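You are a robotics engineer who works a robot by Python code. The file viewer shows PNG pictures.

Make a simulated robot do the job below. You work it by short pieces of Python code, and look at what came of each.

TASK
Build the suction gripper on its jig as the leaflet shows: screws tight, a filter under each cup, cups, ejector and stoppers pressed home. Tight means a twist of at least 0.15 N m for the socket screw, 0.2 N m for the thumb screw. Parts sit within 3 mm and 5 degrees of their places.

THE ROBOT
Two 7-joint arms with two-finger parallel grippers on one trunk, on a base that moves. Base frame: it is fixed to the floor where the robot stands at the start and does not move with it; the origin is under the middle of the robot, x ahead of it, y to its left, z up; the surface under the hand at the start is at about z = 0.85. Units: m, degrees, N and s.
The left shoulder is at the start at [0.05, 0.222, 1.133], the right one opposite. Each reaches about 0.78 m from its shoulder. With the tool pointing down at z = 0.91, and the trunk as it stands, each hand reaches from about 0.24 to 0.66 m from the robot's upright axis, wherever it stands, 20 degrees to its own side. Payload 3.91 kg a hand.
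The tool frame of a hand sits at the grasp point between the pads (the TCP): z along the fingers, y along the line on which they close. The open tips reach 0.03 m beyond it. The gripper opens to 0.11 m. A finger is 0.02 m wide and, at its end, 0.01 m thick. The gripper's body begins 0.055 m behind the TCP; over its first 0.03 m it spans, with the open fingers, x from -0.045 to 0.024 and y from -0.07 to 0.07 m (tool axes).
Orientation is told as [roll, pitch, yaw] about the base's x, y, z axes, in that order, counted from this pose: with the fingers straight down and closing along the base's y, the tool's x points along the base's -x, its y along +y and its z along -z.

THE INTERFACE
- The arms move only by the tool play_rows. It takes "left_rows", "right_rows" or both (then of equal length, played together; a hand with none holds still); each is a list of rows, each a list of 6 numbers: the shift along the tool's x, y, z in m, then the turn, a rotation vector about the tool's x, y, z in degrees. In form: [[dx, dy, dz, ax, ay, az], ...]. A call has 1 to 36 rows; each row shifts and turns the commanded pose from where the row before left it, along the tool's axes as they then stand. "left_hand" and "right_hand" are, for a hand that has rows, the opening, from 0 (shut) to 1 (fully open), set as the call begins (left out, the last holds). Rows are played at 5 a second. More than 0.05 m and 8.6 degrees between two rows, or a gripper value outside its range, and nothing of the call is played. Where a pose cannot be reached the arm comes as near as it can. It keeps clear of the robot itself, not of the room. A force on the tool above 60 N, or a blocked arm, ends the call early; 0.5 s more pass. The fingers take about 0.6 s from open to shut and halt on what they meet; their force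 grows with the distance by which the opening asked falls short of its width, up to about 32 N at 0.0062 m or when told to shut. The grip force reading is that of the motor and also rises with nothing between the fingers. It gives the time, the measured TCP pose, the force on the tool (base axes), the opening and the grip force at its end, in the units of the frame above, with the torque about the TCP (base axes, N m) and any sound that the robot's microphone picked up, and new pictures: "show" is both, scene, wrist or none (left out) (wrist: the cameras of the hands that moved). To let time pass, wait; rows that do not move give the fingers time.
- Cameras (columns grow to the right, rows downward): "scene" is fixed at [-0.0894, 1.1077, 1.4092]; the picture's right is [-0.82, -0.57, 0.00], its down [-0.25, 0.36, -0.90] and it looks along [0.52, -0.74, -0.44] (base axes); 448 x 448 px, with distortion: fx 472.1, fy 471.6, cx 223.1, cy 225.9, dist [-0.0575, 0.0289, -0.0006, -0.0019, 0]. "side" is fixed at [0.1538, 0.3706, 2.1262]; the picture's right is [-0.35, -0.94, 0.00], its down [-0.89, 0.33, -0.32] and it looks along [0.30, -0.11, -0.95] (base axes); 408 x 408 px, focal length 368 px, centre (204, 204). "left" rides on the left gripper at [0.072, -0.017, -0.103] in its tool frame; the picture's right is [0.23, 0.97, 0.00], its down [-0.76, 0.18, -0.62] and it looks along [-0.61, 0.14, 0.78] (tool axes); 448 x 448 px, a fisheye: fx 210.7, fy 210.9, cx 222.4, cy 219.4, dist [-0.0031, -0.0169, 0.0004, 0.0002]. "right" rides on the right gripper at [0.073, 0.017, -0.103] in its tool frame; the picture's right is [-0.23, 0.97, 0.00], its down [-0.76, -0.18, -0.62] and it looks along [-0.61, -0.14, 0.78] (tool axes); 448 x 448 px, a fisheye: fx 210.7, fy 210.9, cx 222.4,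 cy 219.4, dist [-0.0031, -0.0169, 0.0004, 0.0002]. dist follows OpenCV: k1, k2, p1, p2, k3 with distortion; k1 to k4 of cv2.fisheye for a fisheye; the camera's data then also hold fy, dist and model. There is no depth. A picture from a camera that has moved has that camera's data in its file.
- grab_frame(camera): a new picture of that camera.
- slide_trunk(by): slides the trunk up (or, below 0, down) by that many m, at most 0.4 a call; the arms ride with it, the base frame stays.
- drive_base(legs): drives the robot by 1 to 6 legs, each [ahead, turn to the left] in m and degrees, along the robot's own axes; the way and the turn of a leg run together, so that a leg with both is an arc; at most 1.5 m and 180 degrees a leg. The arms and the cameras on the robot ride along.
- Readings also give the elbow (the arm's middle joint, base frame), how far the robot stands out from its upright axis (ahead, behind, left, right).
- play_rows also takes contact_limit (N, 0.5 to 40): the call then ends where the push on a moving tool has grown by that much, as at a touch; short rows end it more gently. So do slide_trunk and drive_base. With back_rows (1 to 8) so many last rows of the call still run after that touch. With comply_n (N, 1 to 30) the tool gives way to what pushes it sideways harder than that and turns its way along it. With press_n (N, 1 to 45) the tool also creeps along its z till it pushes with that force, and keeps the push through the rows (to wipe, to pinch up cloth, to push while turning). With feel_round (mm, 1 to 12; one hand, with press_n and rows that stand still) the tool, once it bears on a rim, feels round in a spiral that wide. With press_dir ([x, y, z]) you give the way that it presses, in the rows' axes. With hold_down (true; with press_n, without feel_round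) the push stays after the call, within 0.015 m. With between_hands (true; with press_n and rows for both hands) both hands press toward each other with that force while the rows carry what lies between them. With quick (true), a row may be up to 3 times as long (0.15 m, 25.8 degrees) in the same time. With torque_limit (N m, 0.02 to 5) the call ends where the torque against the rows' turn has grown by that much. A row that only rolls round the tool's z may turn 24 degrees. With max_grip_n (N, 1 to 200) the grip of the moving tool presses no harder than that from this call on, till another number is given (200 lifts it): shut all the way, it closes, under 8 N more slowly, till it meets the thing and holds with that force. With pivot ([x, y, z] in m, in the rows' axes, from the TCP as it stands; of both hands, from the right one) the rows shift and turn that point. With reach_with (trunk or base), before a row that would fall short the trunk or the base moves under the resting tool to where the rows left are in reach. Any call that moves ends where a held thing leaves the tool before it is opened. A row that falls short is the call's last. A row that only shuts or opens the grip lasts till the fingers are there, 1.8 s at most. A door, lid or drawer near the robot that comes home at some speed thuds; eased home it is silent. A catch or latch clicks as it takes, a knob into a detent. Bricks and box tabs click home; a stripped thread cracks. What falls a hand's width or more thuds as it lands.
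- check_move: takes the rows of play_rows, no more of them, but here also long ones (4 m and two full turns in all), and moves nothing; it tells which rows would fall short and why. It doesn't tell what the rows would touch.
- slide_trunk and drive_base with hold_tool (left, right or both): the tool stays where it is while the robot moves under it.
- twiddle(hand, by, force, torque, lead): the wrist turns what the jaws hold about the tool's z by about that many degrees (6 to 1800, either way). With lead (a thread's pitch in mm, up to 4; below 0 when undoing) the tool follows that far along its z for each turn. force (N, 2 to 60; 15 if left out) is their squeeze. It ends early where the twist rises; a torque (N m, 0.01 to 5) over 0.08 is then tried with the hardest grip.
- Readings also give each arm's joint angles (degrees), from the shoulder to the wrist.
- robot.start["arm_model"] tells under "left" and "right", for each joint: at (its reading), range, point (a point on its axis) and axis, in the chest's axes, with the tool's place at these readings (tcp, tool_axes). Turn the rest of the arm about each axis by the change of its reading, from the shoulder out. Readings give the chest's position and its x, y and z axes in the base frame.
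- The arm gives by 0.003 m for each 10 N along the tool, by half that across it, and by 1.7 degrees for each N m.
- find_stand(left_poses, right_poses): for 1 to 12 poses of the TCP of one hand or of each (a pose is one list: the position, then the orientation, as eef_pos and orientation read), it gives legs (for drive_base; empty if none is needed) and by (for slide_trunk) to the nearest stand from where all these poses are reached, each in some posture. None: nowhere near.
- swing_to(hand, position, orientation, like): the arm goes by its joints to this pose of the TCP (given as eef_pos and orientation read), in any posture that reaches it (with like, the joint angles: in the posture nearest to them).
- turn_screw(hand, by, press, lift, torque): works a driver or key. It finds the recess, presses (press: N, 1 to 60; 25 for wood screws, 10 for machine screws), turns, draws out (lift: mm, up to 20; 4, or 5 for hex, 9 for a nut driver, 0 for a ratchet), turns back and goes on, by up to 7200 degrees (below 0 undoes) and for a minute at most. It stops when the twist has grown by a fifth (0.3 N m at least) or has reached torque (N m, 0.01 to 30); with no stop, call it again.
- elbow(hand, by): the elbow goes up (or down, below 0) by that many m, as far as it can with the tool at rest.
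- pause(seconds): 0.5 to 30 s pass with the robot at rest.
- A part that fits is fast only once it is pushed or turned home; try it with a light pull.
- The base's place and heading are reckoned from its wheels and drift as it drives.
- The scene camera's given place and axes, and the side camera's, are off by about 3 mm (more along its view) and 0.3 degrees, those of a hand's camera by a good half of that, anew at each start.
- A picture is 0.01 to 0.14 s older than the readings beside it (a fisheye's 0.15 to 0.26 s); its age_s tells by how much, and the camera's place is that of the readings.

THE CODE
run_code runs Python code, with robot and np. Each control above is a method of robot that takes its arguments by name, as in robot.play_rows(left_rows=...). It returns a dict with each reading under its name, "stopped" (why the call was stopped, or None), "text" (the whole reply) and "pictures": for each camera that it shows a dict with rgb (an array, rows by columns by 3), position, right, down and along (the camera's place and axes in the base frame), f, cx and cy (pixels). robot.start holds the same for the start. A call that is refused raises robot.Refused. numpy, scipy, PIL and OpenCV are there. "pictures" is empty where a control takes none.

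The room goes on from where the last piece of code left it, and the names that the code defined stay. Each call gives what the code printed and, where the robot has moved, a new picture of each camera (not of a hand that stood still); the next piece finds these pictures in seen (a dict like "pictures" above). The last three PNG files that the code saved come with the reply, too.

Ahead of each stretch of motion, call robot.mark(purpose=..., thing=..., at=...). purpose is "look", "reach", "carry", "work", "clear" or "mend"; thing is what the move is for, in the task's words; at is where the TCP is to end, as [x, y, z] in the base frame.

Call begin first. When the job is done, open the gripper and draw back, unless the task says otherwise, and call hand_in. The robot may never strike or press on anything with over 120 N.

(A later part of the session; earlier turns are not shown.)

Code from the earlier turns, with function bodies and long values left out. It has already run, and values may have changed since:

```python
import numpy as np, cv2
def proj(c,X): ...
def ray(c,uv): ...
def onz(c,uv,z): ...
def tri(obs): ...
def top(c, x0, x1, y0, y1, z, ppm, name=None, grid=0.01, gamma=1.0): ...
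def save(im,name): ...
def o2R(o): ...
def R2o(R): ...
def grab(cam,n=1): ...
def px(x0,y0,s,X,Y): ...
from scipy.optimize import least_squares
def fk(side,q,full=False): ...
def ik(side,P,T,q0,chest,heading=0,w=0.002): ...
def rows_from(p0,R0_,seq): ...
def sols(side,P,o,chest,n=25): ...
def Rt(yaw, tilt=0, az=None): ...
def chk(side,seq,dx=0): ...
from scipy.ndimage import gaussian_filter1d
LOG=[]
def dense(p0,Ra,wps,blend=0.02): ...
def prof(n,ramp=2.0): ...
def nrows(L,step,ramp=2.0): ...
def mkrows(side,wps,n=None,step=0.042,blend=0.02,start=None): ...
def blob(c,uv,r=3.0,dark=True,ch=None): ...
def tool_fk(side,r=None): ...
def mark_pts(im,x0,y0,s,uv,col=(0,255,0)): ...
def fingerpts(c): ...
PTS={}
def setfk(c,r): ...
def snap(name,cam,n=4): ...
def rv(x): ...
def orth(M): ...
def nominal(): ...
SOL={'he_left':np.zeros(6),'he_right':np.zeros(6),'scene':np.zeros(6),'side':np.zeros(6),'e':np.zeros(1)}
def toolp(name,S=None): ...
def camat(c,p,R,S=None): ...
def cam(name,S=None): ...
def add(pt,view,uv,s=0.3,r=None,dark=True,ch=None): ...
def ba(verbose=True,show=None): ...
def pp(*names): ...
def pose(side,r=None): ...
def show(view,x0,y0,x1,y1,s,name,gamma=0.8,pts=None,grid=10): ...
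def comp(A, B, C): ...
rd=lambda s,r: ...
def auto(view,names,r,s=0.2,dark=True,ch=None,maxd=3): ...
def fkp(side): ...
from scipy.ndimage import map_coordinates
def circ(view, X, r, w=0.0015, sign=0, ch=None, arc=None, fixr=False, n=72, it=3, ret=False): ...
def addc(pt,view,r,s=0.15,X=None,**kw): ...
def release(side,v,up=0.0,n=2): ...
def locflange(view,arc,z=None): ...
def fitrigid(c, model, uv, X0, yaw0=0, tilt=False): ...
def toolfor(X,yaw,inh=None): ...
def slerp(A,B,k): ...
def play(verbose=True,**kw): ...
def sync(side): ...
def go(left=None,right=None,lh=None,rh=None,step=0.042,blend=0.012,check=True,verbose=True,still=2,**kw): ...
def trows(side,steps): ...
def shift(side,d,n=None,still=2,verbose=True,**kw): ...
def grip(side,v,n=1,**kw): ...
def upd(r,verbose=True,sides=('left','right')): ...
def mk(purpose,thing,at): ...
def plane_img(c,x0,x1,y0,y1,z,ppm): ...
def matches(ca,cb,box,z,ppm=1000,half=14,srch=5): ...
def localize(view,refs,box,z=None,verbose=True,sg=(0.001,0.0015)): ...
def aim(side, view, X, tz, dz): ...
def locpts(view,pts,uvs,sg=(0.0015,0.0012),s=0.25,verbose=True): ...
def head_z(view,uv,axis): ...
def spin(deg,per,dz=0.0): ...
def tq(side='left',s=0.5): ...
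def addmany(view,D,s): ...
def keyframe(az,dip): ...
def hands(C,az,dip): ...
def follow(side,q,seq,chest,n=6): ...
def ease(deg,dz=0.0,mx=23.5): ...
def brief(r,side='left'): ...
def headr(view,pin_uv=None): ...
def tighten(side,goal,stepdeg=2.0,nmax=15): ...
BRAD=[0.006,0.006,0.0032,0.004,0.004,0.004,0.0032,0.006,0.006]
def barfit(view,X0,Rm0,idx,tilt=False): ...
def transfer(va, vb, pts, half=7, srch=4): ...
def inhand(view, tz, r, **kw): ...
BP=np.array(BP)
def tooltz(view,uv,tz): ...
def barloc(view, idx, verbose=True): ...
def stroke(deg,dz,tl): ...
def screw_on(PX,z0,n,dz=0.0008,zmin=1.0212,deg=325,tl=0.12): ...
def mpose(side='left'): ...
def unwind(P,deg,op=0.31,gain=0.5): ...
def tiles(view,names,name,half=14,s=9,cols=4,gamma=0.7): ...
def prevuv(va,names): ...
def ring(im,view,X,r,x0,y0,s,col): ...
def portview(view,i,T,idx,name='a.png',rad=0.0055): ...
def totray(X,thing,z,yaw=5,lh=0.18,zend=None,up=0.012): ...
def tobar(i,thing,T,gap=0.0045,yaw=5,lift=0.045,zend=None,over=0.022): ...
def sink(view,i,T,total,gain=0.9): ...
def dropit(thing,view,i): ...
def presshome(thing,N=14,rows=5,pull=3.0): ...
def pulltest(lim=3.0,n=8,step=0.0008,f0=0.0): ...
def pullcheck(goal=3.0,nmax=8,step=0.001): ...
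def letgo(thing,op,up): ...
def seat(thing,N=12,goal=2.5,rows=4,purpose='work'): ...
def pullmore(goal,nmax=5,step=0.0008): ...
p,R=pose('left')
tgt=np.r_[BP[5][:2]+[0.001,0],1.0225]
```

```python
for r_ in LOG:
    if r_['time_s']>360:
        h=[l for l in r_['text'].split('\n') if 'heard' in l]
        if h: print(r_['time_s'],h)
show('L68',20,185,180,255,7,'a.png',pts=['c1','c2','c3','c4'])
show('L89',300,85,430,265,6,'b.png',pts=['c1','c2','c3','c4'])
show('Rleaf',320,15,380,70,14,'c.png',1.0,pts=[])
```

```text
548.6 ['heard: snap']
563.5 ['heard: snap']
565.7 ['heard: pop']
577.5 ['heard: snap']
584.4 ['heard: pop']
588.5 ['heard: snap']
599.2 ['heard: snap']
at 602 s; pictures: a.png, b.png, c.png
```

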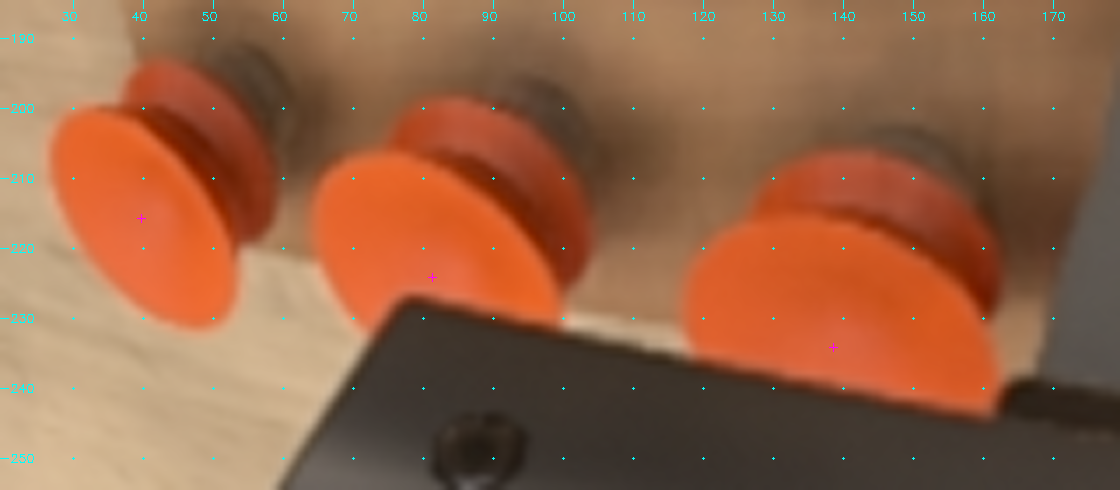

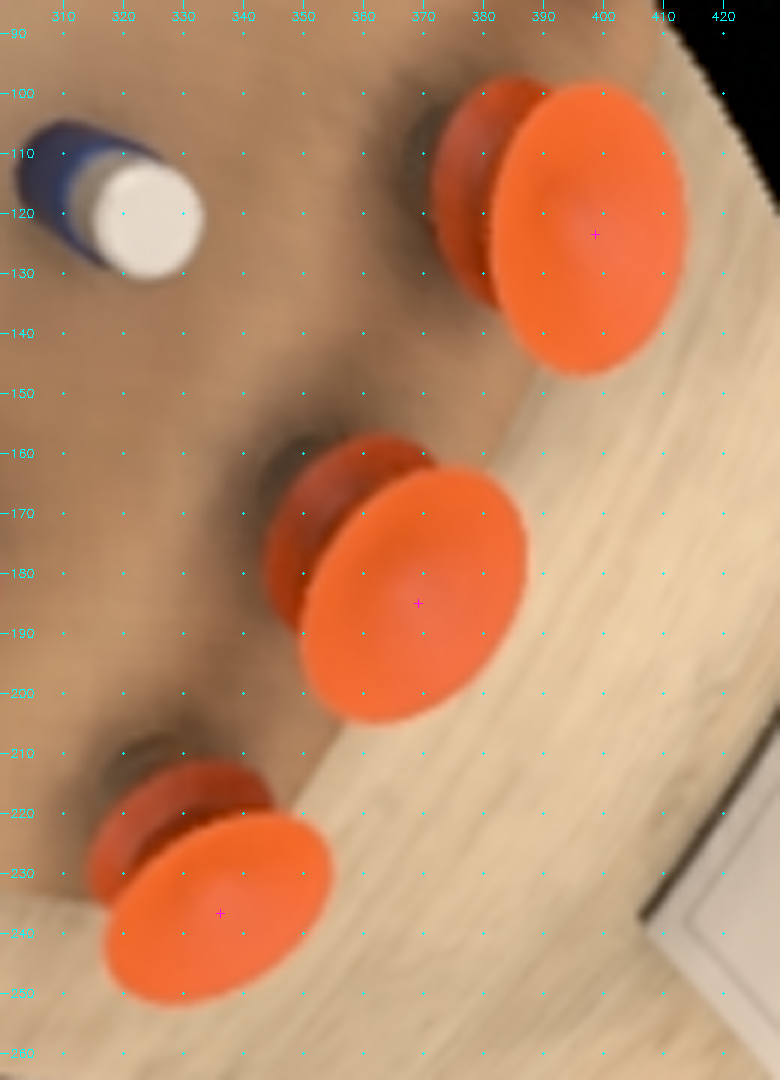

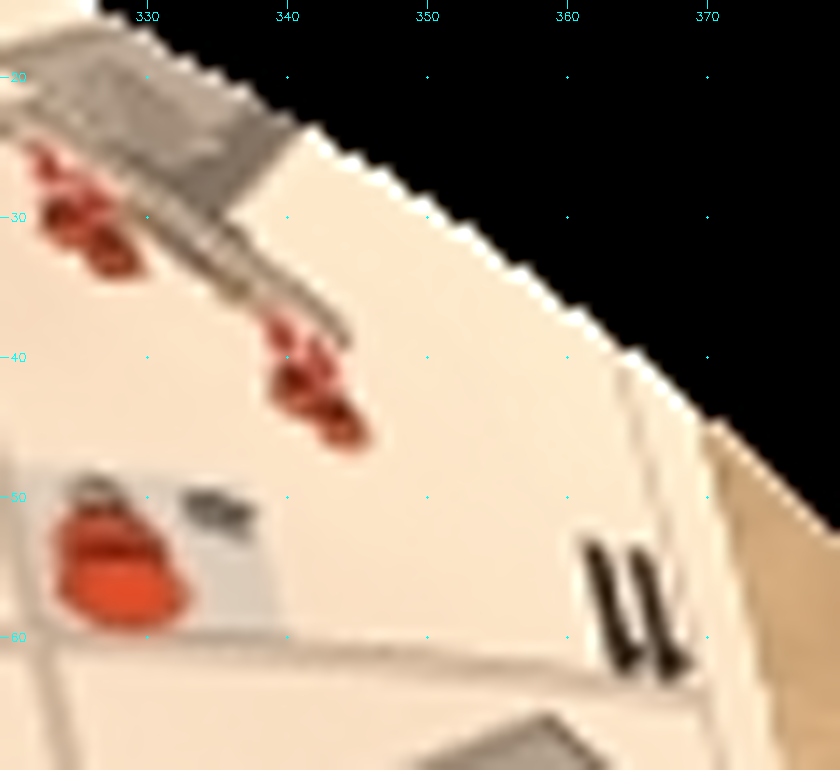

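```python
def edgepts(view,X,r,w,ch,sign,arc=None,n=48):
    c=cam(view); im=np.asarray(c['rgb'],np.float32); g=im@np.asarray(ch,np.float32)
    A=np.radians(np.concatenate([np.linspace(a,b,max(4,int(n*(b-a)/360))) for a,b in arc]) if arc else np.linspace(0,360,n,endpoint=False))
    U=np.stack([np.cos(A),np.sin(A),0*A],1); t=np.linspace(-w,w,61); P=X+U[:,None,:]*(r+t)[None,:,None]; uv=proj(c,P.reshape(-1,3))
    v=map_coordinates(g,[uv[:,1],uv[:,0]],order=3,mode='nearest').reshape(len(A),-1)
    d=np.gradient(gaussian_filter1d(v,2,axis=1),axis=1)*sign; j=d[:,2:-2].argmax(1)+2; b=d[np.arange(len(A)),j]
    E=X+U*(r+t[j])[:,None]; ok=b>0.4*np.percentile(b,75); return proj(c,E[ok])
def fit3(obs,X0,r0,fixr=False):
    def f(x):
        return np.concatenate([(np.hypot(*(onz(cam(v),uv,x[2])[:,:2]-x[:2]).T)-(r0 if fixr else x[3]))*1000 for v,uv in obs])
    s=least_squares(f,np.r_[X0,r0],loss='soft_l1',f_scale=0.2,x_scale=1e-3); return s.x[:3],(r0 if fixr else s.x[3]),np.median(np.abs(s.fun))
for k,vs in [('c4',['L88','L89','L67','L68','L95','L102']),('c3',['L88','L89','L67','L106']),('c2',['L88','L89','L67','L95'])]:
    obs=[(v,edgepts(v,PTS[k],0.0175,0.003,[1,0,-0.3],-1)) for v in vs]
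    X,r_,e=fit3(obs,PTS[k],0.0175); print(k,(X*1000).round(2),'r %.2f e %.2f'%(r_*1000,e))
ims=[]
for v,k in [('L89','c3'),('L68','c3'),('L68','c4')]:
    u=proj(cam(v),PTS[k]-[0,0,0.01])[0].astype(int); x0,y0=max(u[0]-30,0),u[1]-30
    im=show(v,x0,y0,x0+60,y0+60,7,None,0.6,pts=[])
    for z,r_,col in [(0.8903,0.0175,(0,255,0)),(0.876,0.0155,(0,255,255)),(0.862,0.009,(255,255,0))]: ring(im,v,np.r_[PTS[k][:2],z],r_,x0,y0,7,col)
    ims.append(im)
save(np.hstack(ims),'a.png')
```

```text
c4 [ 583.88 -118.91  891.86] r 17.74 e 0.33
c3 [581.13 -69.82 890.48] r 17.69 e 0.14
c2 [577.69 -19.86 889.84] r 17.89 e 0.22
at 602 s; pictures: a.png
```

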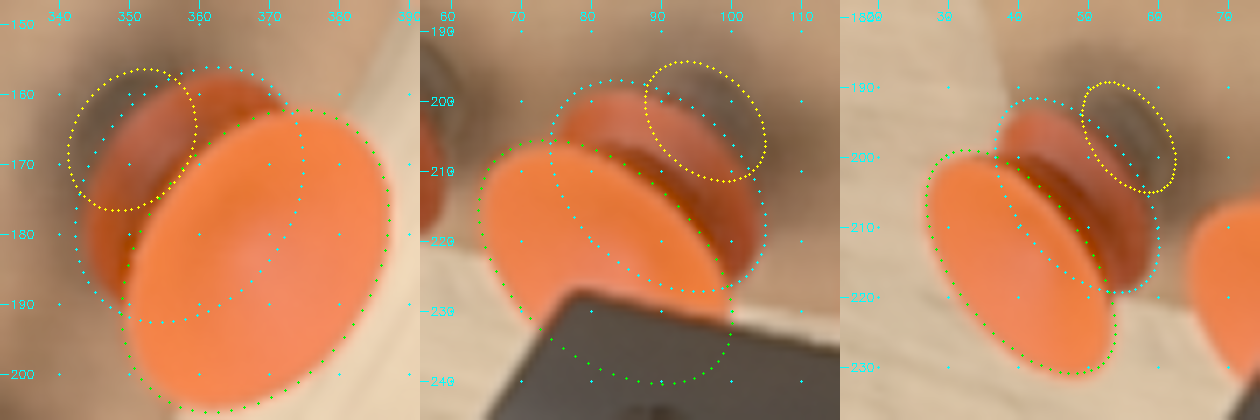

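```python
LM={}
for nm,i,h,r0,ch,vs in [('thN',6,0.016,0.012,[0.6,0.4,-1],['L76','L97','L98','L99','L104','L105','L108','L82','L91','L111']),('thF',2,0.016,0.012,[0.6,0.4,-1],['L70','L71','L72','L73','L76','L77','L61','L62','L82'])]:
    X0=BP[i]+[0,0,h]; obs=[]
    for v in vs:
        c=cam(v); d=c['position']-X0; az=np.degrees(np.arctan2(d[1],d[0])); u=proj(c,X0)[0]
        if u[1]<25 or u[1]>235: continue
        obs.append((v,edgepts(v,X0,r0,0.002,ch,-1,arc=None if np.hypot(*d[:2])<0.02 else [(az+90,az+270)])))
    X,r_,e=fit3(obs,X0,r0); print(nm,((X-BP[i])*1000).round(2),'r %.2f e %.2f'%(r_*1000,e),[o[0] for o in obs]); LM[nm]=X
for v in ['L108','L109','L110']:
    pass
ims=[]
for v in ['L108','L91']:
    P=[LM['thN'],LM['thF'],BP[4]+[0,0,0.021],BP[5]+[0,0,0.0107]]
    x0,y0=(190,60) if v=='L108' else (290,170)
    ims.append(show(v,x0,y0,x0+110,y0+110,6,None,0.7,pts=P))
save(np.hstack(ims),'a.png')
```

```text
thN [ 0.19  0.24 17.69] r 11.98 e 0.24 ['L97', 'L98', 'L99', 'L104', 'L105', 'L108', 'L82', 'L91', 'L111']
thF [ 0.06 -0.15 17.32] r 11.89 e 0.18 ['L70', 'L71', 'L72', 'L73', 'L76', 'L77', 'L61', 'L62', 'L82']
at 602 s; pictures: a.png
```

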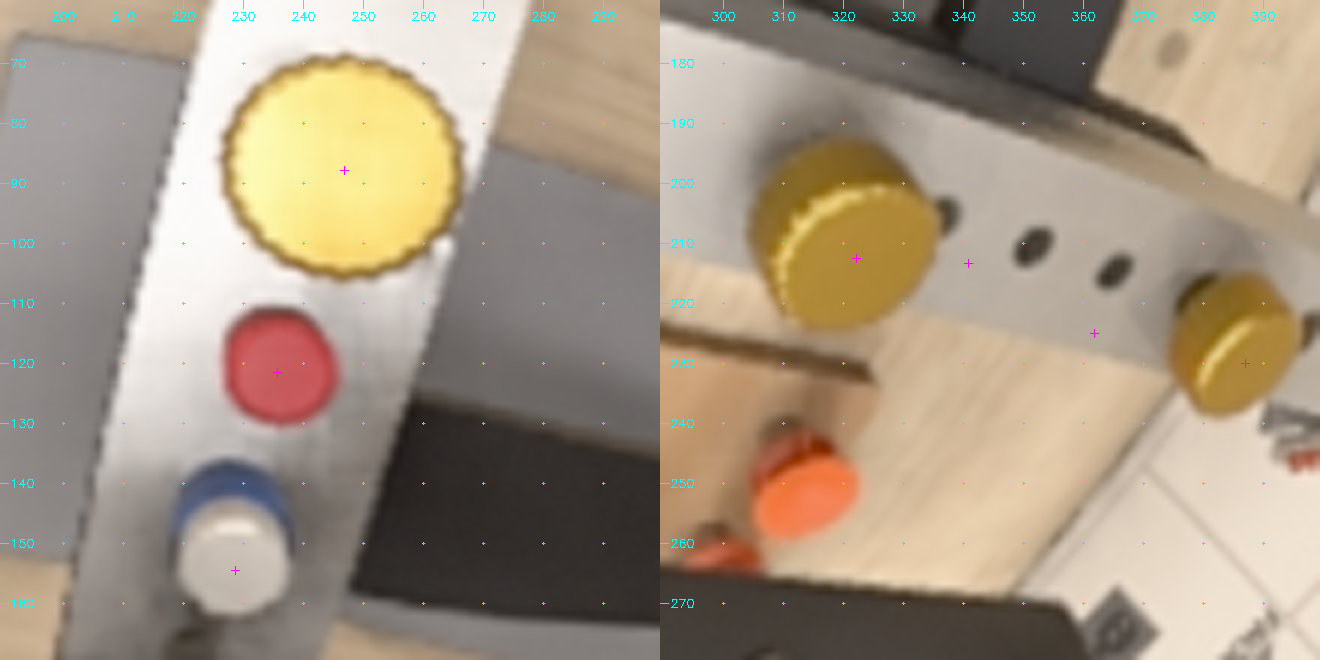

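```python
letgo('first stopper',0.24,0.028)
print([l for l in LOG[-2]['text'].split('\n')+LOG[-1]['text'].split('\n') if 'heard' in l])
r=totray(PTS['c1']-[0.001,0.0,0],'first cup',0.932,yaw=-85,zend=0.902,up=0.018,lh=0.45); print(r['left_elbow'])
snap('L113','left')
im=show('L113',160,130,290,260,7,None,0.7,pts=['c1','c2','st1h','ejh']); ring(im,'L113',PTS['c1'],0.0175,160,130,7,(0,255,0)); save(im,'a.png')
```

```text
[]
t 606.8 stopped: None chest z 1.1303
  left [0.5703, 0.0289, 0.9324] F [-0.6, -0.4, 0.0] T [-0.01, 0.02, 0.02] gap 0.0496 0.1 q [93, 15, -95, 82, 93, -86, -20]
  fk-cmd [-0.1 -0.3 -0.2] [-0.12 -0.02 -0.22]
  fk [571.2  29.  931.8] [ 1.000e-02 -1.200e-01 -8.522e+01] tip [571.2  29.  901.8]
[0.4327, 0.2836, 1.1403]
at 607 s; pictures: scene, left, side, a.png
```

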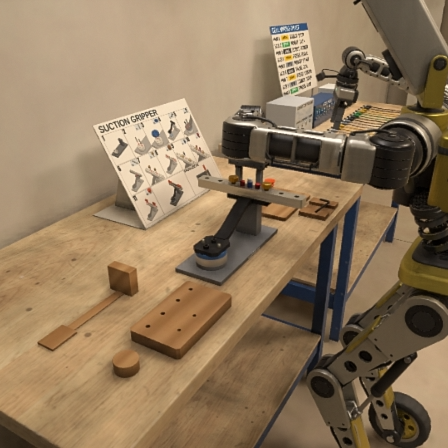

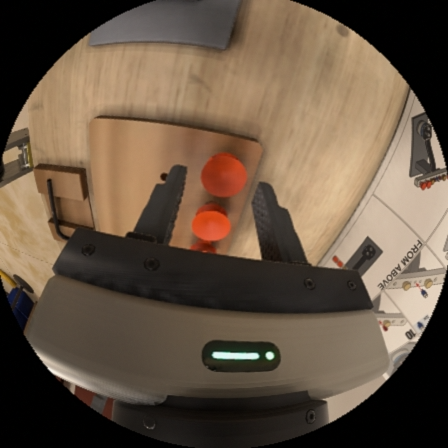

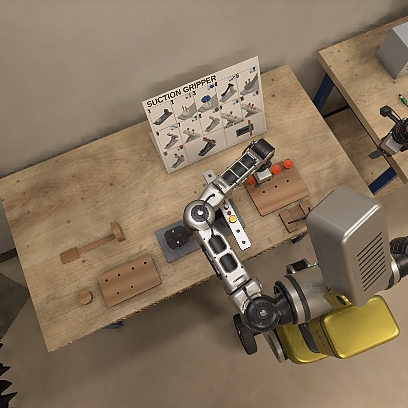

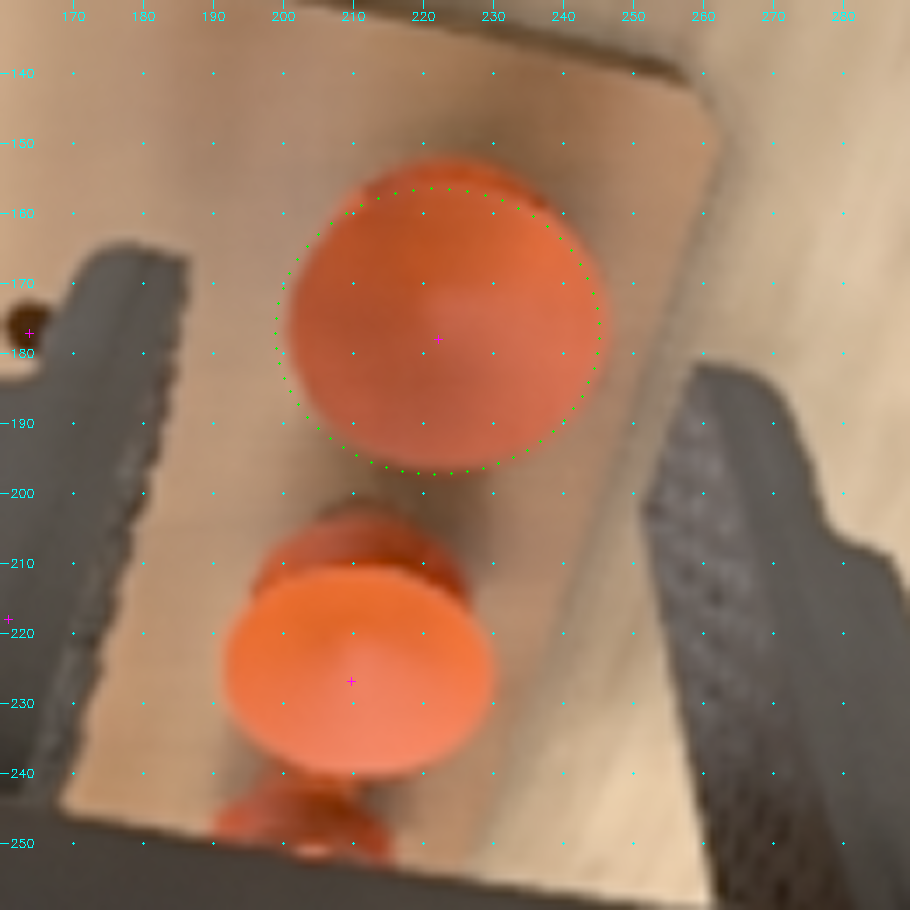

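```python
ZL=0.8905; RL=0.0175
def lipfit(view,X0,freez=False,w=0.003):
    c=cam(view); d=c['position']-X0; az=np.degrees(np.arctan2(d[1],d[0])); X=np.array(X0,float)
    for it in range(3):
        uv=edgepts(view,X,RL,w if it==0 else 0.0012,[1,-0.6,-0.4],-1,arc=[(az+60,az+300)],n=72)
        def f(x): return np.r_[(np.hypot(*(onz(c,uv,x[2])[:,:2]-x[:2]).T)-RL)*1000,(x[2]-X0[2])*(30 if freez else 1e5)]
        s=least_squares(f,X,loss='soft_l1',f_scale=0.15,x_scale=1e-3); X=s.x
    return X,np.median(np.abs(s.fun))
X,e=lipfit('L113',np.r_[PTS['c1'][:2],ZL]); print(X*1000,e, lipfit('L113',np.r_[PTS['c1'][:2],ZL],True))
p,R=toolp('L113'); d=aim('left','L113',X,0.012,0.902-p[2]); print(d*1000)
r=shift('left',[d[0]*0.8,d[1]*0.8,d[2]],n=5,still=1,contact_limit=4)
r=grip('left',0.0,2,max_grip_n=25)
snap('L114','left'); p,R=toolp('L114')
X,e=lipfit('L114',np.r_[p[:2],ZL]); print(R.T@(X-p)*1000,e)
im=show('L114',170,150,270,250,9,None,0.7,pts=[X]); ring(im,'L114',X,0.0175,170,150,9,(0,255,0)); ring(im,'L114',X-[0,0,0.0145],0.014,170,150,9,(0,255,255)); save(im,'a.png')
```

```text
[573.04634677  30.25663561 890.49996523] 0.11440077419895903 (array([0.57334615, 0.02939939, 0.88910353]), np.float64(0.046256926764652595))
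[  1.83550516   1.26652483 -29.84175618]
t 608.5 stopped: None chest z 1.1303
  left [0.574, 0.0307, 0.9022] F [0.0, 0.0, 0.8] T [0.01, 0.03, 0.0] gap 0.0496 0.0 q [89, 15, -97, 80, 91, -83, -20]
  fk-cmd [ 1.9  0.3 -0.8] [-0.01 -0.   -0.19]
  fk [574.6  30.4 901.3] [ 1.000e-02 -5.000e-02 -8.526e+01] tip [574.6  30.4 871.3]
t 609.7 stopped: None chest z 1.1303
  left [0.5738, 0.0307, 0.9023] F [1.1, 0.1, 0.6] T [-0.01, 0.04, 0.0] gap 0.032 25.5 q [89, 15, -97, 80, 91, -83, -20]
  fk-cmd [ 0.8  0.6 -0.3] [-0.05  0.09 -0.02]
  fk [574.7  30.9 901.3] [-9.000e-02 -8.000e-02 -8.514e+01] tip [574.6  30.9 871.3]
[-0.04511745 -0.16386583 10.79739485] 0.20043626843145937
at 610 s; pictures: scene, left, side, a.png
```

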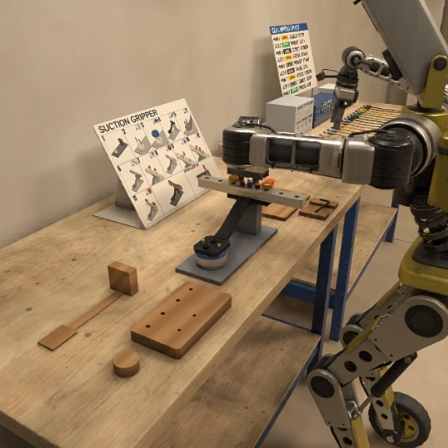

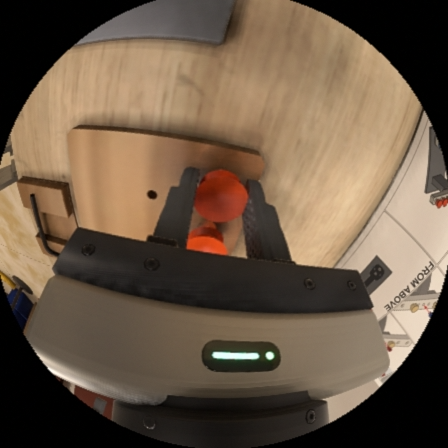

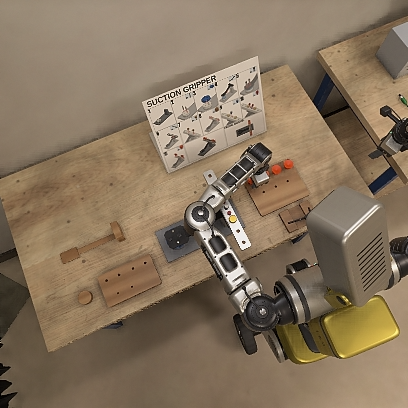

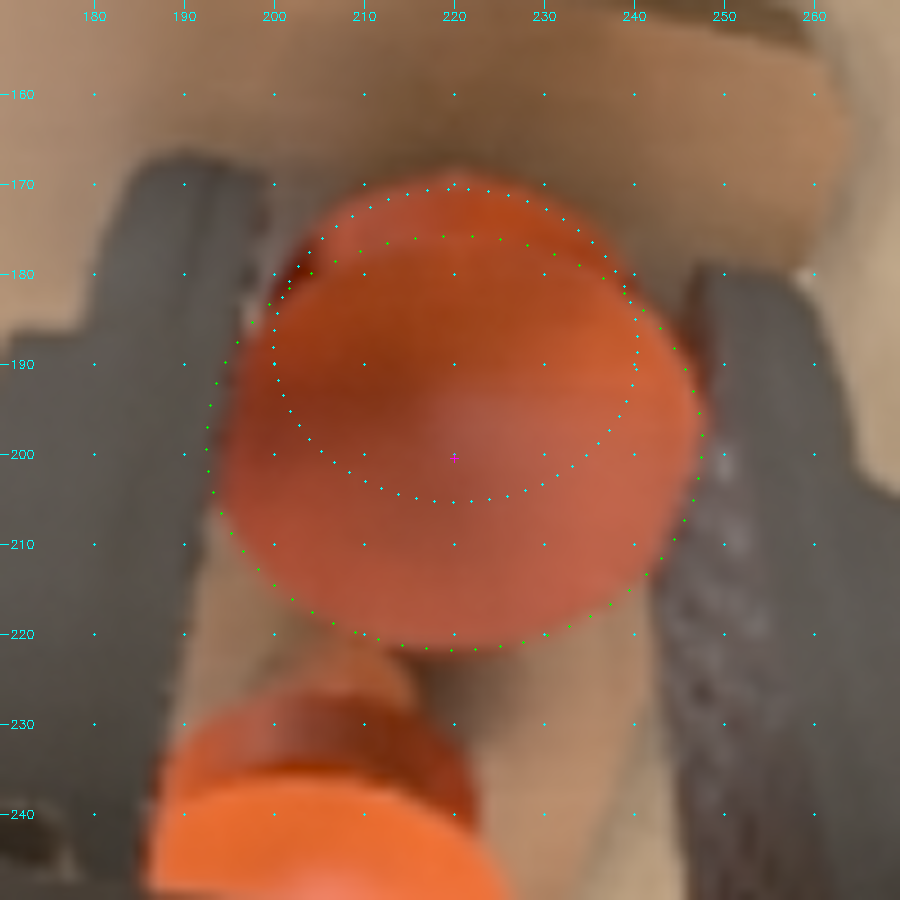

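```python
TC=np.array([0.0,-0.0001,0.047])
r=tobar(0,'first cup',TC,yaw=5,gap=0.004,lift=0.05,zend=1.027,over=0.025)
snap('L115','left')
def lmloc(view,holes=(),thumbs=(),extra=(),verbose=True):
    for it in range(2):
        c=cam(view); P=[];U=[]
        for i in holes:
            X,r_,e=circ(c,BP[i],BRAD[i],sign=1,w=0.002); P.append(BP[i]); U.append(proj(c,X)[0])
        for nm in thumbs:
            X0=LM[nm]; d=c['position']-X0; az=np.degrees(np.arctan2(d[1],d[0]))
            X,r_,e=circ(c,X0,0.0119,w=0.0025 if it==0 else 0.0015,ch=[0.6,0.4,-1],sign=-1,fixr=True,arc=None if np.hypot(*d[:2])<0.02 else [(az+80,az+280)]); P.append(X0); U.append(proj(c,X)[0])
        for X,u in extra: P.append(X); U.append(u)
        p,R=locpts(view,P,U,verbose=verbose and it==1)
    return p,R
def cupview(view,i,tzl,name='a.png',stem=0.036):
    p,R=toolp(view); X,e=lipfit(view,p+R[:,2]*tzl); T=R.T@(X-p); T[2]=tzl+stem; d=BP[i]-(p+R@T)
    print('  hand',(p*1000).round(2),'lip in hand',(R.T@(X-p)*1000).round(2),'e %.2f'%e,'to go',(d*1000).round(2))
    im=show(view,170,140,270,240,9,None,0.7,pts=[X,BP[i]]); ring(im,view,X,RL,170,140,9,(0,255,0)); ring(im,view,X+R[:,2]*0.0145,0.0152,170,140,9,(0,255,255)); ring(im,view,BP[i],0.006,170,140,9,(255,255,0)); save(im,name); return d
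lmloc('L115',[1],['thF']); d=cupview('L115',0,0.011)
snap('scene14','scene'); u=proj(cam('scene14'),BP[0])[0].astype(int); p,R=toolp('L115')
show('scene14',u[0]-25,u[1]-35,u[0]+35,u[1]+15,14,'b.png',pts=[p+R[:,2]*t+[-0.015,0,0] for t in (0.03,0.04,0.05)])
```

```text
t 613.6 stopped: None chest z 1.1307
  left [0.6041, 0.1845, 1.0397] F [-0.4, 0.0, -0.4] T [-0.01, 0.01, -0.04] gap 0.032 25.6 q [106, 35, -95, 81, 102, -96, 51]
  fk-cmd [-1.1 -2.1  3.1] [ 0.05 -0.3  -0.19]
  fk [ 603.1  182.6 1041.6] [ 0.03 -0.31  4.81] tip [ 603.2  182.7 1011.6]
   L115 d [ 0.03  1.26 -0.35  0.01 -0.    0.01] res px [ 0.3  0.  -0.2 -0. ]
  hand [ 603.11  183.89 1041.27] lip in hand [ 0.17 -0.13 11.  ] e 0.20 to go [ 0.95  0.81 -6.77]
at 614 s; pictures: scene, left, side, a.png, b.png
```

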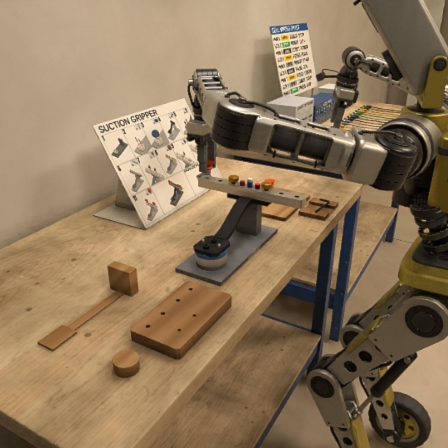

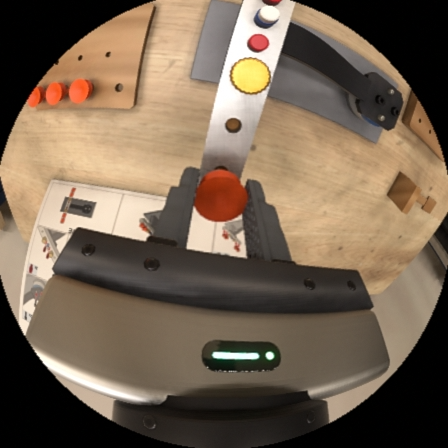

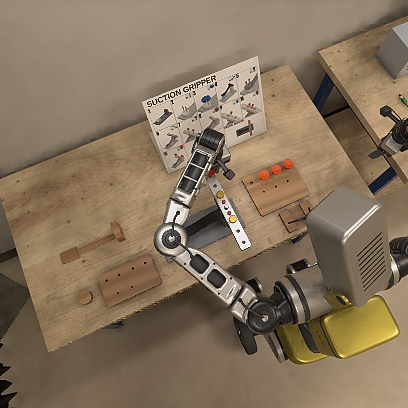

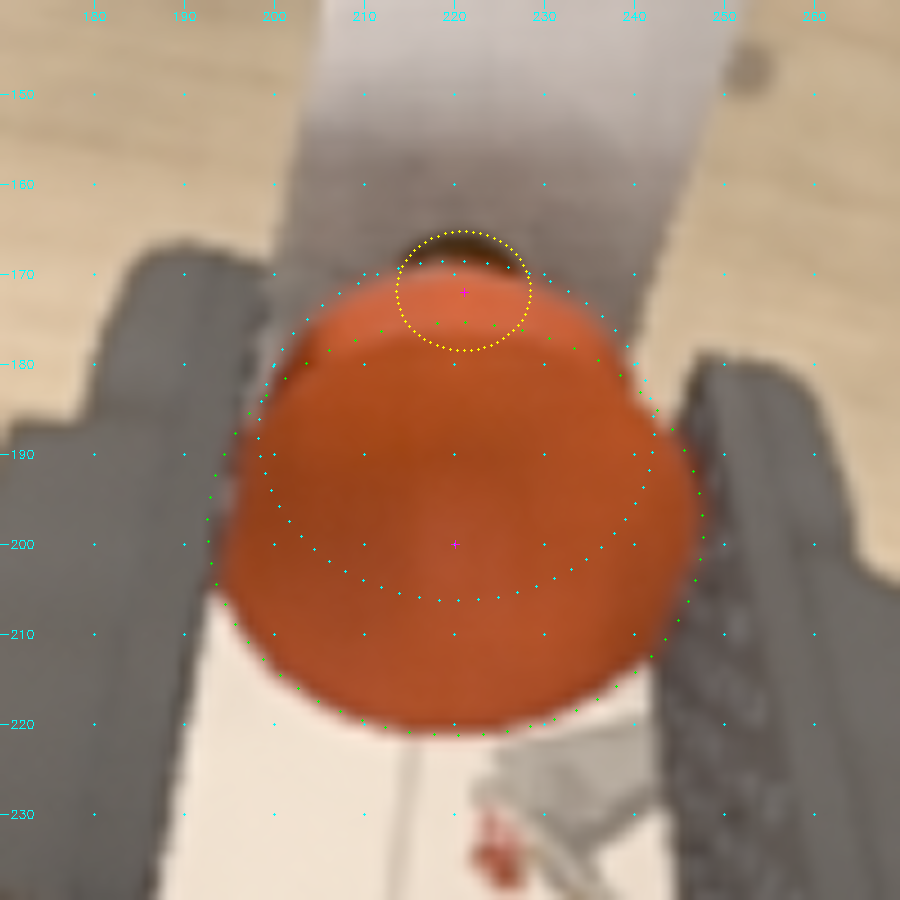

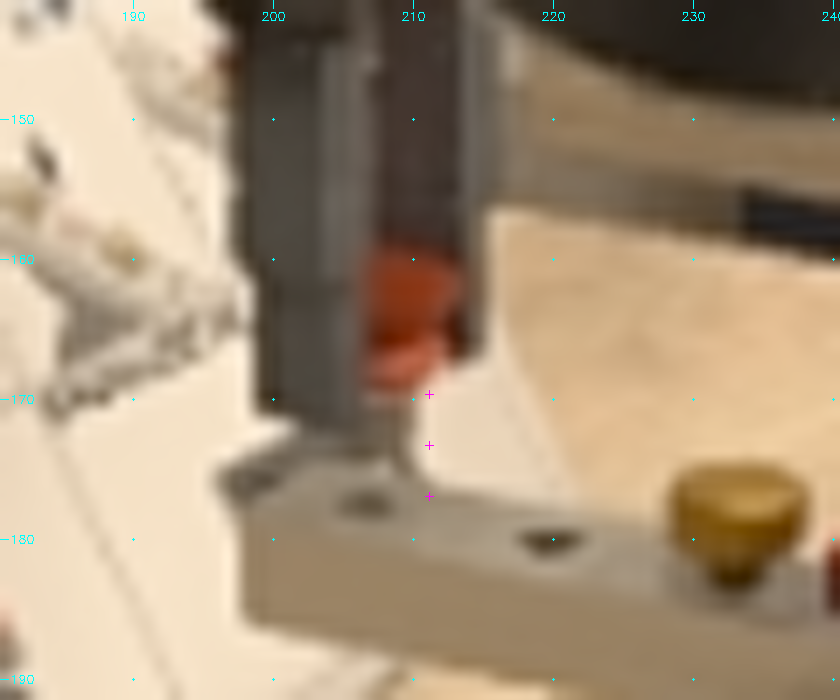

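```python
def lower(d,total,gain=0.85,lim=4):
    e=d[:2]*gain; a=max(-d[2]-0.001,0.001); rest=total-a; n=int(np.ceil(rest/0.0018))
    return play(left_rows=trows('left',[[e[0]*0.6,e[1]*0.6,-a/2],[e[0]*0.4,e[1]*0.4,-a/2]]+[[0,0,-rest/n]]*n+[[0,0,0]]),contact_limit=lim)
r=lower(d,0.0155)
snap('L116','left'); SOL['v_L116']=SOL['v_L115'].copy()
lmloc('L116',[1],['thF']); d=cupview('L116',0,0.011)
```

```text
t 615.8 stopped: stopped in row 9 (left hand): the force on the tool changed by as much as was asked; the commanded pose now lies on the row's line, as far along as the tool got chest z 1.1306
  left [0.6037, 0.1833, 1.0266] F [1.2, -0.5, 0.5] T [0.34, 0.0, 0.03] gap 0.032 25.0 q [104, 35, -95, 82, 101, -94, 51]
  > heard: snap
  fk-cmd [0. 0. 0.] [ 0.3  -0.18 -0.16]
  fk [ 603.8  183.4 1027.3] [ 0.29 -0.29  4.78] tip [603.9 183.5 997.3]
   L116 d [ 0.21  1.19  0.09  0.01 -0.    0.01] res px [ 0.3  0.1 -0.2 -0. ]
  hand [ 603.98  184.56 1027.39] lip in hand [ 0.17 -0.14 11.  ] e 0.16 to go [ 0.1  -0.06  7.11]
at 616 s; pictures: scene, left, side, a.png
```

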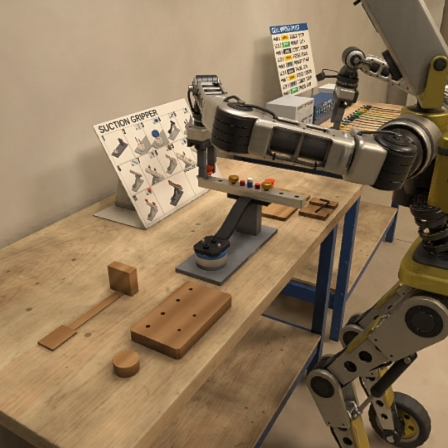

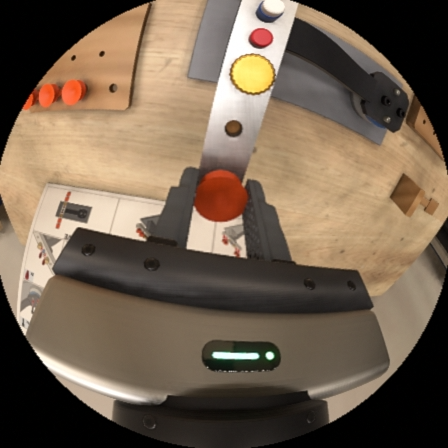

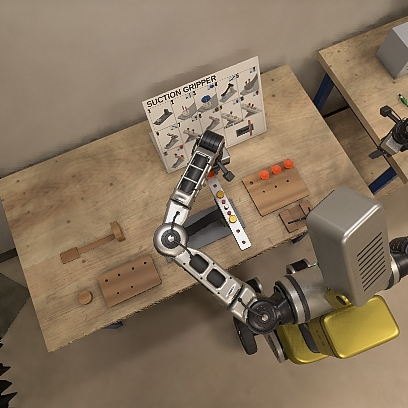

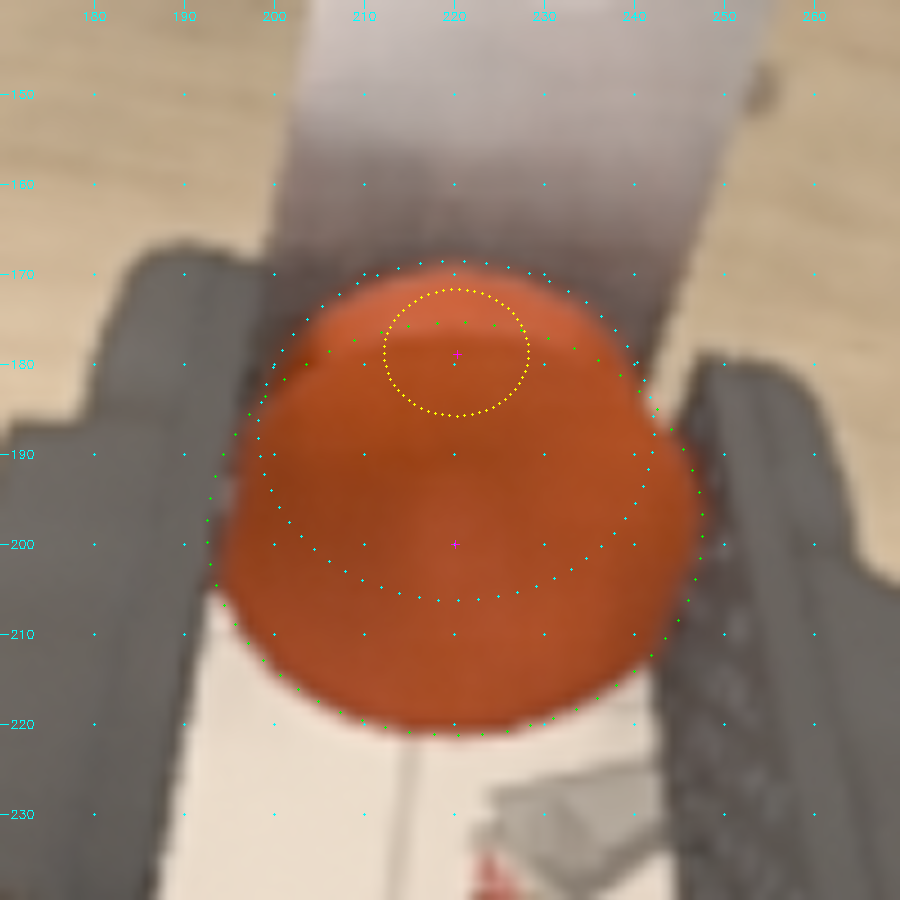

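```python
ok=seat('first cup',N=9); print(ok)
def heard(n=3): return [l for r_ in LOG[-n:] for l in r_['text'].split('\n') if 'heard' in l]
if ok:
    letgo('first cup',0.45,0.035); print(heard())
    r=totray(PTS['c2']-[0.0,0.0,0],'second cup',0.932,yaw=-85,zend=0.902,up=0.018,lh=0.45); print(r['left_elbow'])
    snap('L117','left'); X,e=lipfit('L117',np.r_[PTS['c2'][:2],ZL]); print(X*1000,e)
    im=show('L117',160,130,290,260,7,None,0.7,pts=['c2','c3','st1h','ejh']); ring(im,'L117',X,0.0175,160,130,7,(0,255,0)); save(im,'a.png')
```

```text
press [-1.1, 1.4, 10.3] [0.47, 0.1, 7.34] z 1025.8 [] None
   up 3.2 F [-0.29, 0.01, 3.32] dz 0.0 [] None
   up 1.6 F [2.0, -2.27, 0.32] dz 0.4 [] None
   up 0.8 F [1.79, -2.54, -0.02] dz 0.4 [] None
   up 0.7 F [-0.2, -1.35, -2.89] dz 0.5 [] None
True
[]
t 625.2 stopped: None chest z 1.1328
  left [0.5791, -0.0205, 0.932] F [0.1, 0.3, 0.0] T [-0.01, -0.04, -0.02] gap 0.0491 0.1 q [91, 6, -94, 71, 92, -87, -20]
  fk-cmd [ 3.  -0.5  0.7] [-0.27 -0.01 -0.26]
  fk [579.7 -20.8 932.7] [-1.000e-02 -2.700e-01 -8.526e+01] tip [579.7 -21.  902.7]
[0.4359, 0.2333, 1.1343]
[578.15809947 -19.12300299 890.49998201] 0.0811404311825796
at 625 s; pictures: scene, left, side, a.png
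```

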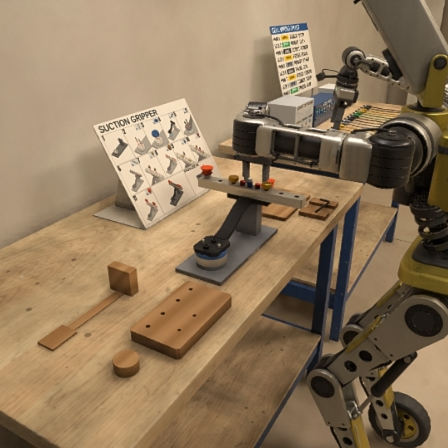

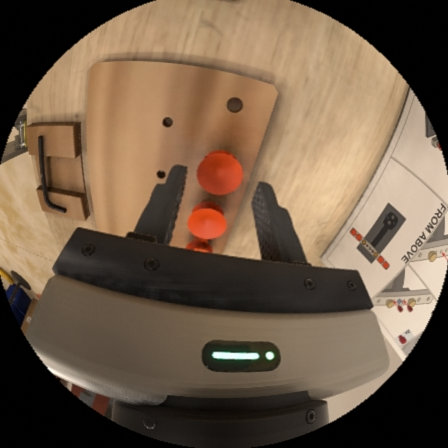

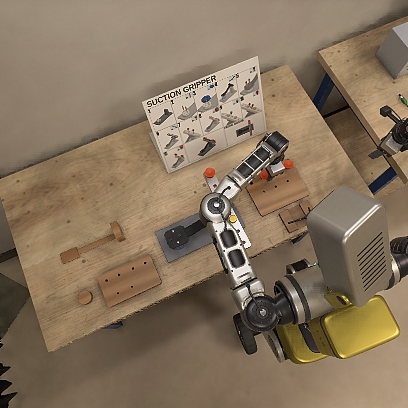

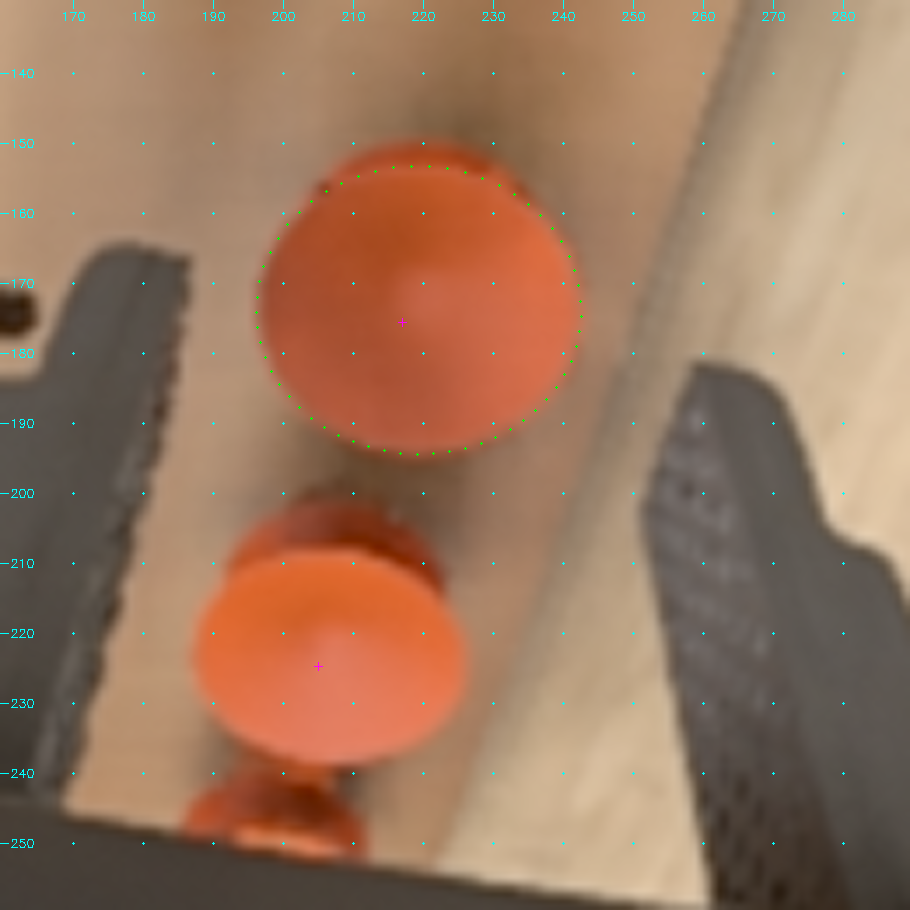

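```python
def takecup(view,X,nv):
    p,R=toolp(view); d=aim('left',view,X,0.012,0.902-p[2]); print('  ',d*1000)
    r=shift('left',[d[0]*0.8,d[1]*0.8,d[2]],n=5,still=1,contact_limit=4)
    if r['stopped']: return None
    r=grip('left',0.0,2,max_grip_n=25); print('   elbow',r['left_elbow'])
    snap(nv,'left'); p,R=toolp(nv); z=mpose()[0][2]; tz=z-ZL
    X,e=lipfit(nv,p+R[:,2]*tz); T=R.T@(X-p); print('   in hand',T*1000,e)
    return T if 0.029<r['left_finger_gap']<0.036 else None
T=takecup('L117',X,'L118')
if T is not None:
    TZL=T[2]; TC=T+[0,0,0.036]
    r=tobar(1,'second cup',TC,yaw=5,gap=0.004,lift=0.05,zend=1.027,over=0.03)
    snap('L119','left'); lmloc('L119',[],['thF','thN']); d=cupview('L119',1,TZL)
```

```text
[ -1.49886346   1.77975192 -30.7261774 ]
t 627.2 stopped: None chest z 1.1328
  left [0.5794, -0.0189, 0.9012] F [0.6, -0.1, -0.5] T [0.01, 0.01, -0.02] gap 0.0491 0.1 q [88, 6, -95, 71, 90, -84, -20]
  fk-cmd [1.8 0.9 0.5] [-0.17 -0.02 -0.17]
  fk [579.  -18.3 902.2] [ -0.    -0.25 -85.25] tip [579.  -18.4 872.2]
t 628.4 stopped: None chest z 1.1328
  left [0.5772, -0.0177, 0.902] F [0.1, 0.9, 0.0] T [0.04, 0.04, -0.03] gap 0.032 25.2 q [88, 6, -95, 71, 90, -84, -20]
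  fk-cmd [0.2 0.1 0.7] [-0.13  0.03 -0.22]
  fk [578.5 -18.5 902.7] [-4.000e-02 -2.600e-01 -8.534e+01] tip [578.5 -18.7 872.7]
   elbow [0.4393, 0.2364, 1.1198]
   in hand [-0.72746256 -0.04704643 11.83670036] 0.16215317091483605
t 632.3 stopped: None chest z 1.1304
  left [0.561, 0.1791, 1.0391] F [0.9, -0.1, -1.4] T [0.01, 0.01, -0.01] gap 0.032 25.5 q [105, 40, -92, 93, 102, -96, 58]
  fk-cmd [-1.8 -2.   0.3] [-0.12  0.06  0.09]
  fk [ 561.7  179.2 1039.6] [-0.11  0.07  5.09] tip [ 561.7  179.1 1009.6]
   L119 d [ 0.68  1.   -0.21  0.    0.   -0.04] res px [-0.2 -0.1  0.2  0.1]
  hand [ 562.4   180.18 1039.38] lip in hand [-0.17 -0.24 11.84] e 0.24 to go [ 1.75  1.37 -4.05]
at 632 s; pictures: scene, left, side, a.png
```

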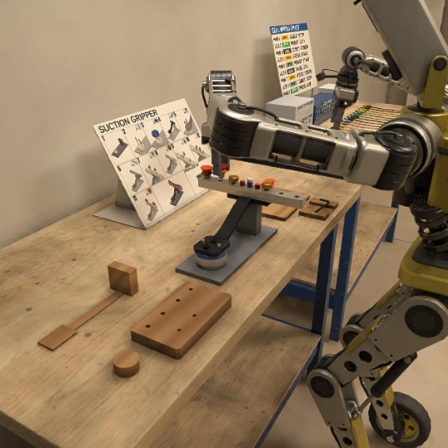

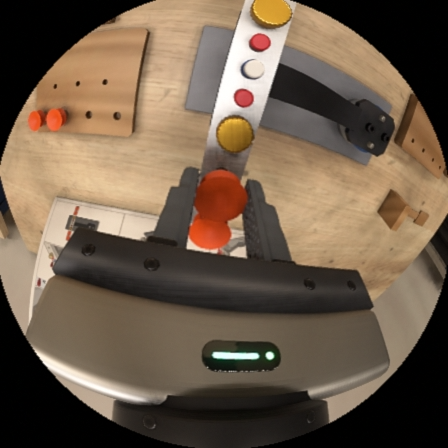

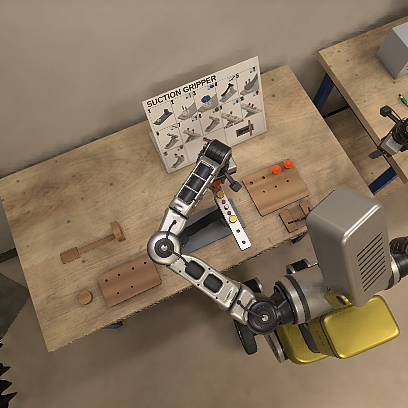

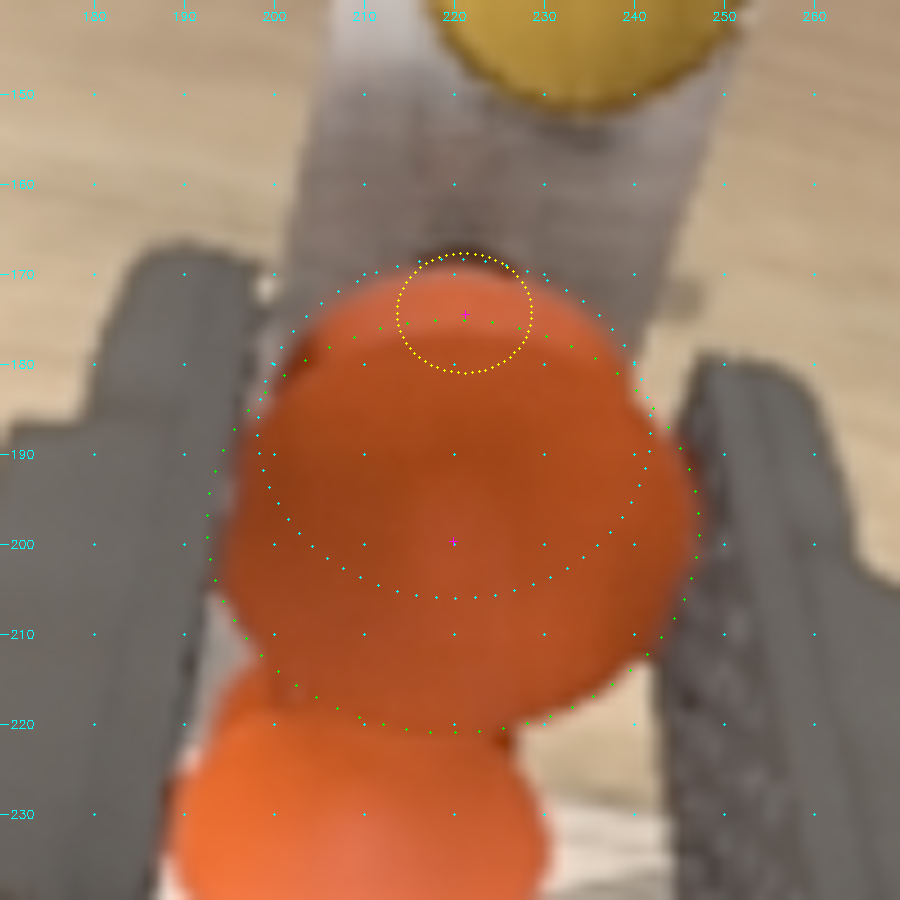

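```python
r=lower(d,0.0128,gain=0.8)
snap('L120','left'); SOL['v_L120']=SOL['v_L119'].copy()
lmloc('L120',[],['thF','thN']); d=cupview('L120',1,TZL)
```

```text
t 634.8 stopped: stopped in row 9 (left hand): the force on the tool changed by as much as was asked; the commanded pose now lies on the row's line, as far along as the tool got chest z 1.1303
  left [0.5632, 0.1807, 1.0283] F [-0.3, -0.1, 0.7] T [0.02, 0.01, 0.02] gap 0.032 25.0 q [104, 40, -93, 93, 101, -96, 58]
  fk-cmd [0. 0. 0.] [-0.07  0.14 -0.17]
  fk [ 563.2  180.  1028.3] [-0.09  0.17  4.86] tip [563.1 180.  998.3]
   L120 d [ 2.18  2.19 -2.54  0.   -0.   -0.07] res px [-0.4 -0.1  0.3  0.1]
  hand [ 565.35  182.2  1025.76] lip in hand [-0.53 -0.13 11.84] e 0.24 to go [-1.46 -0.81  9.58]
at 635 s; pictures: scene, left, side, a.png
```

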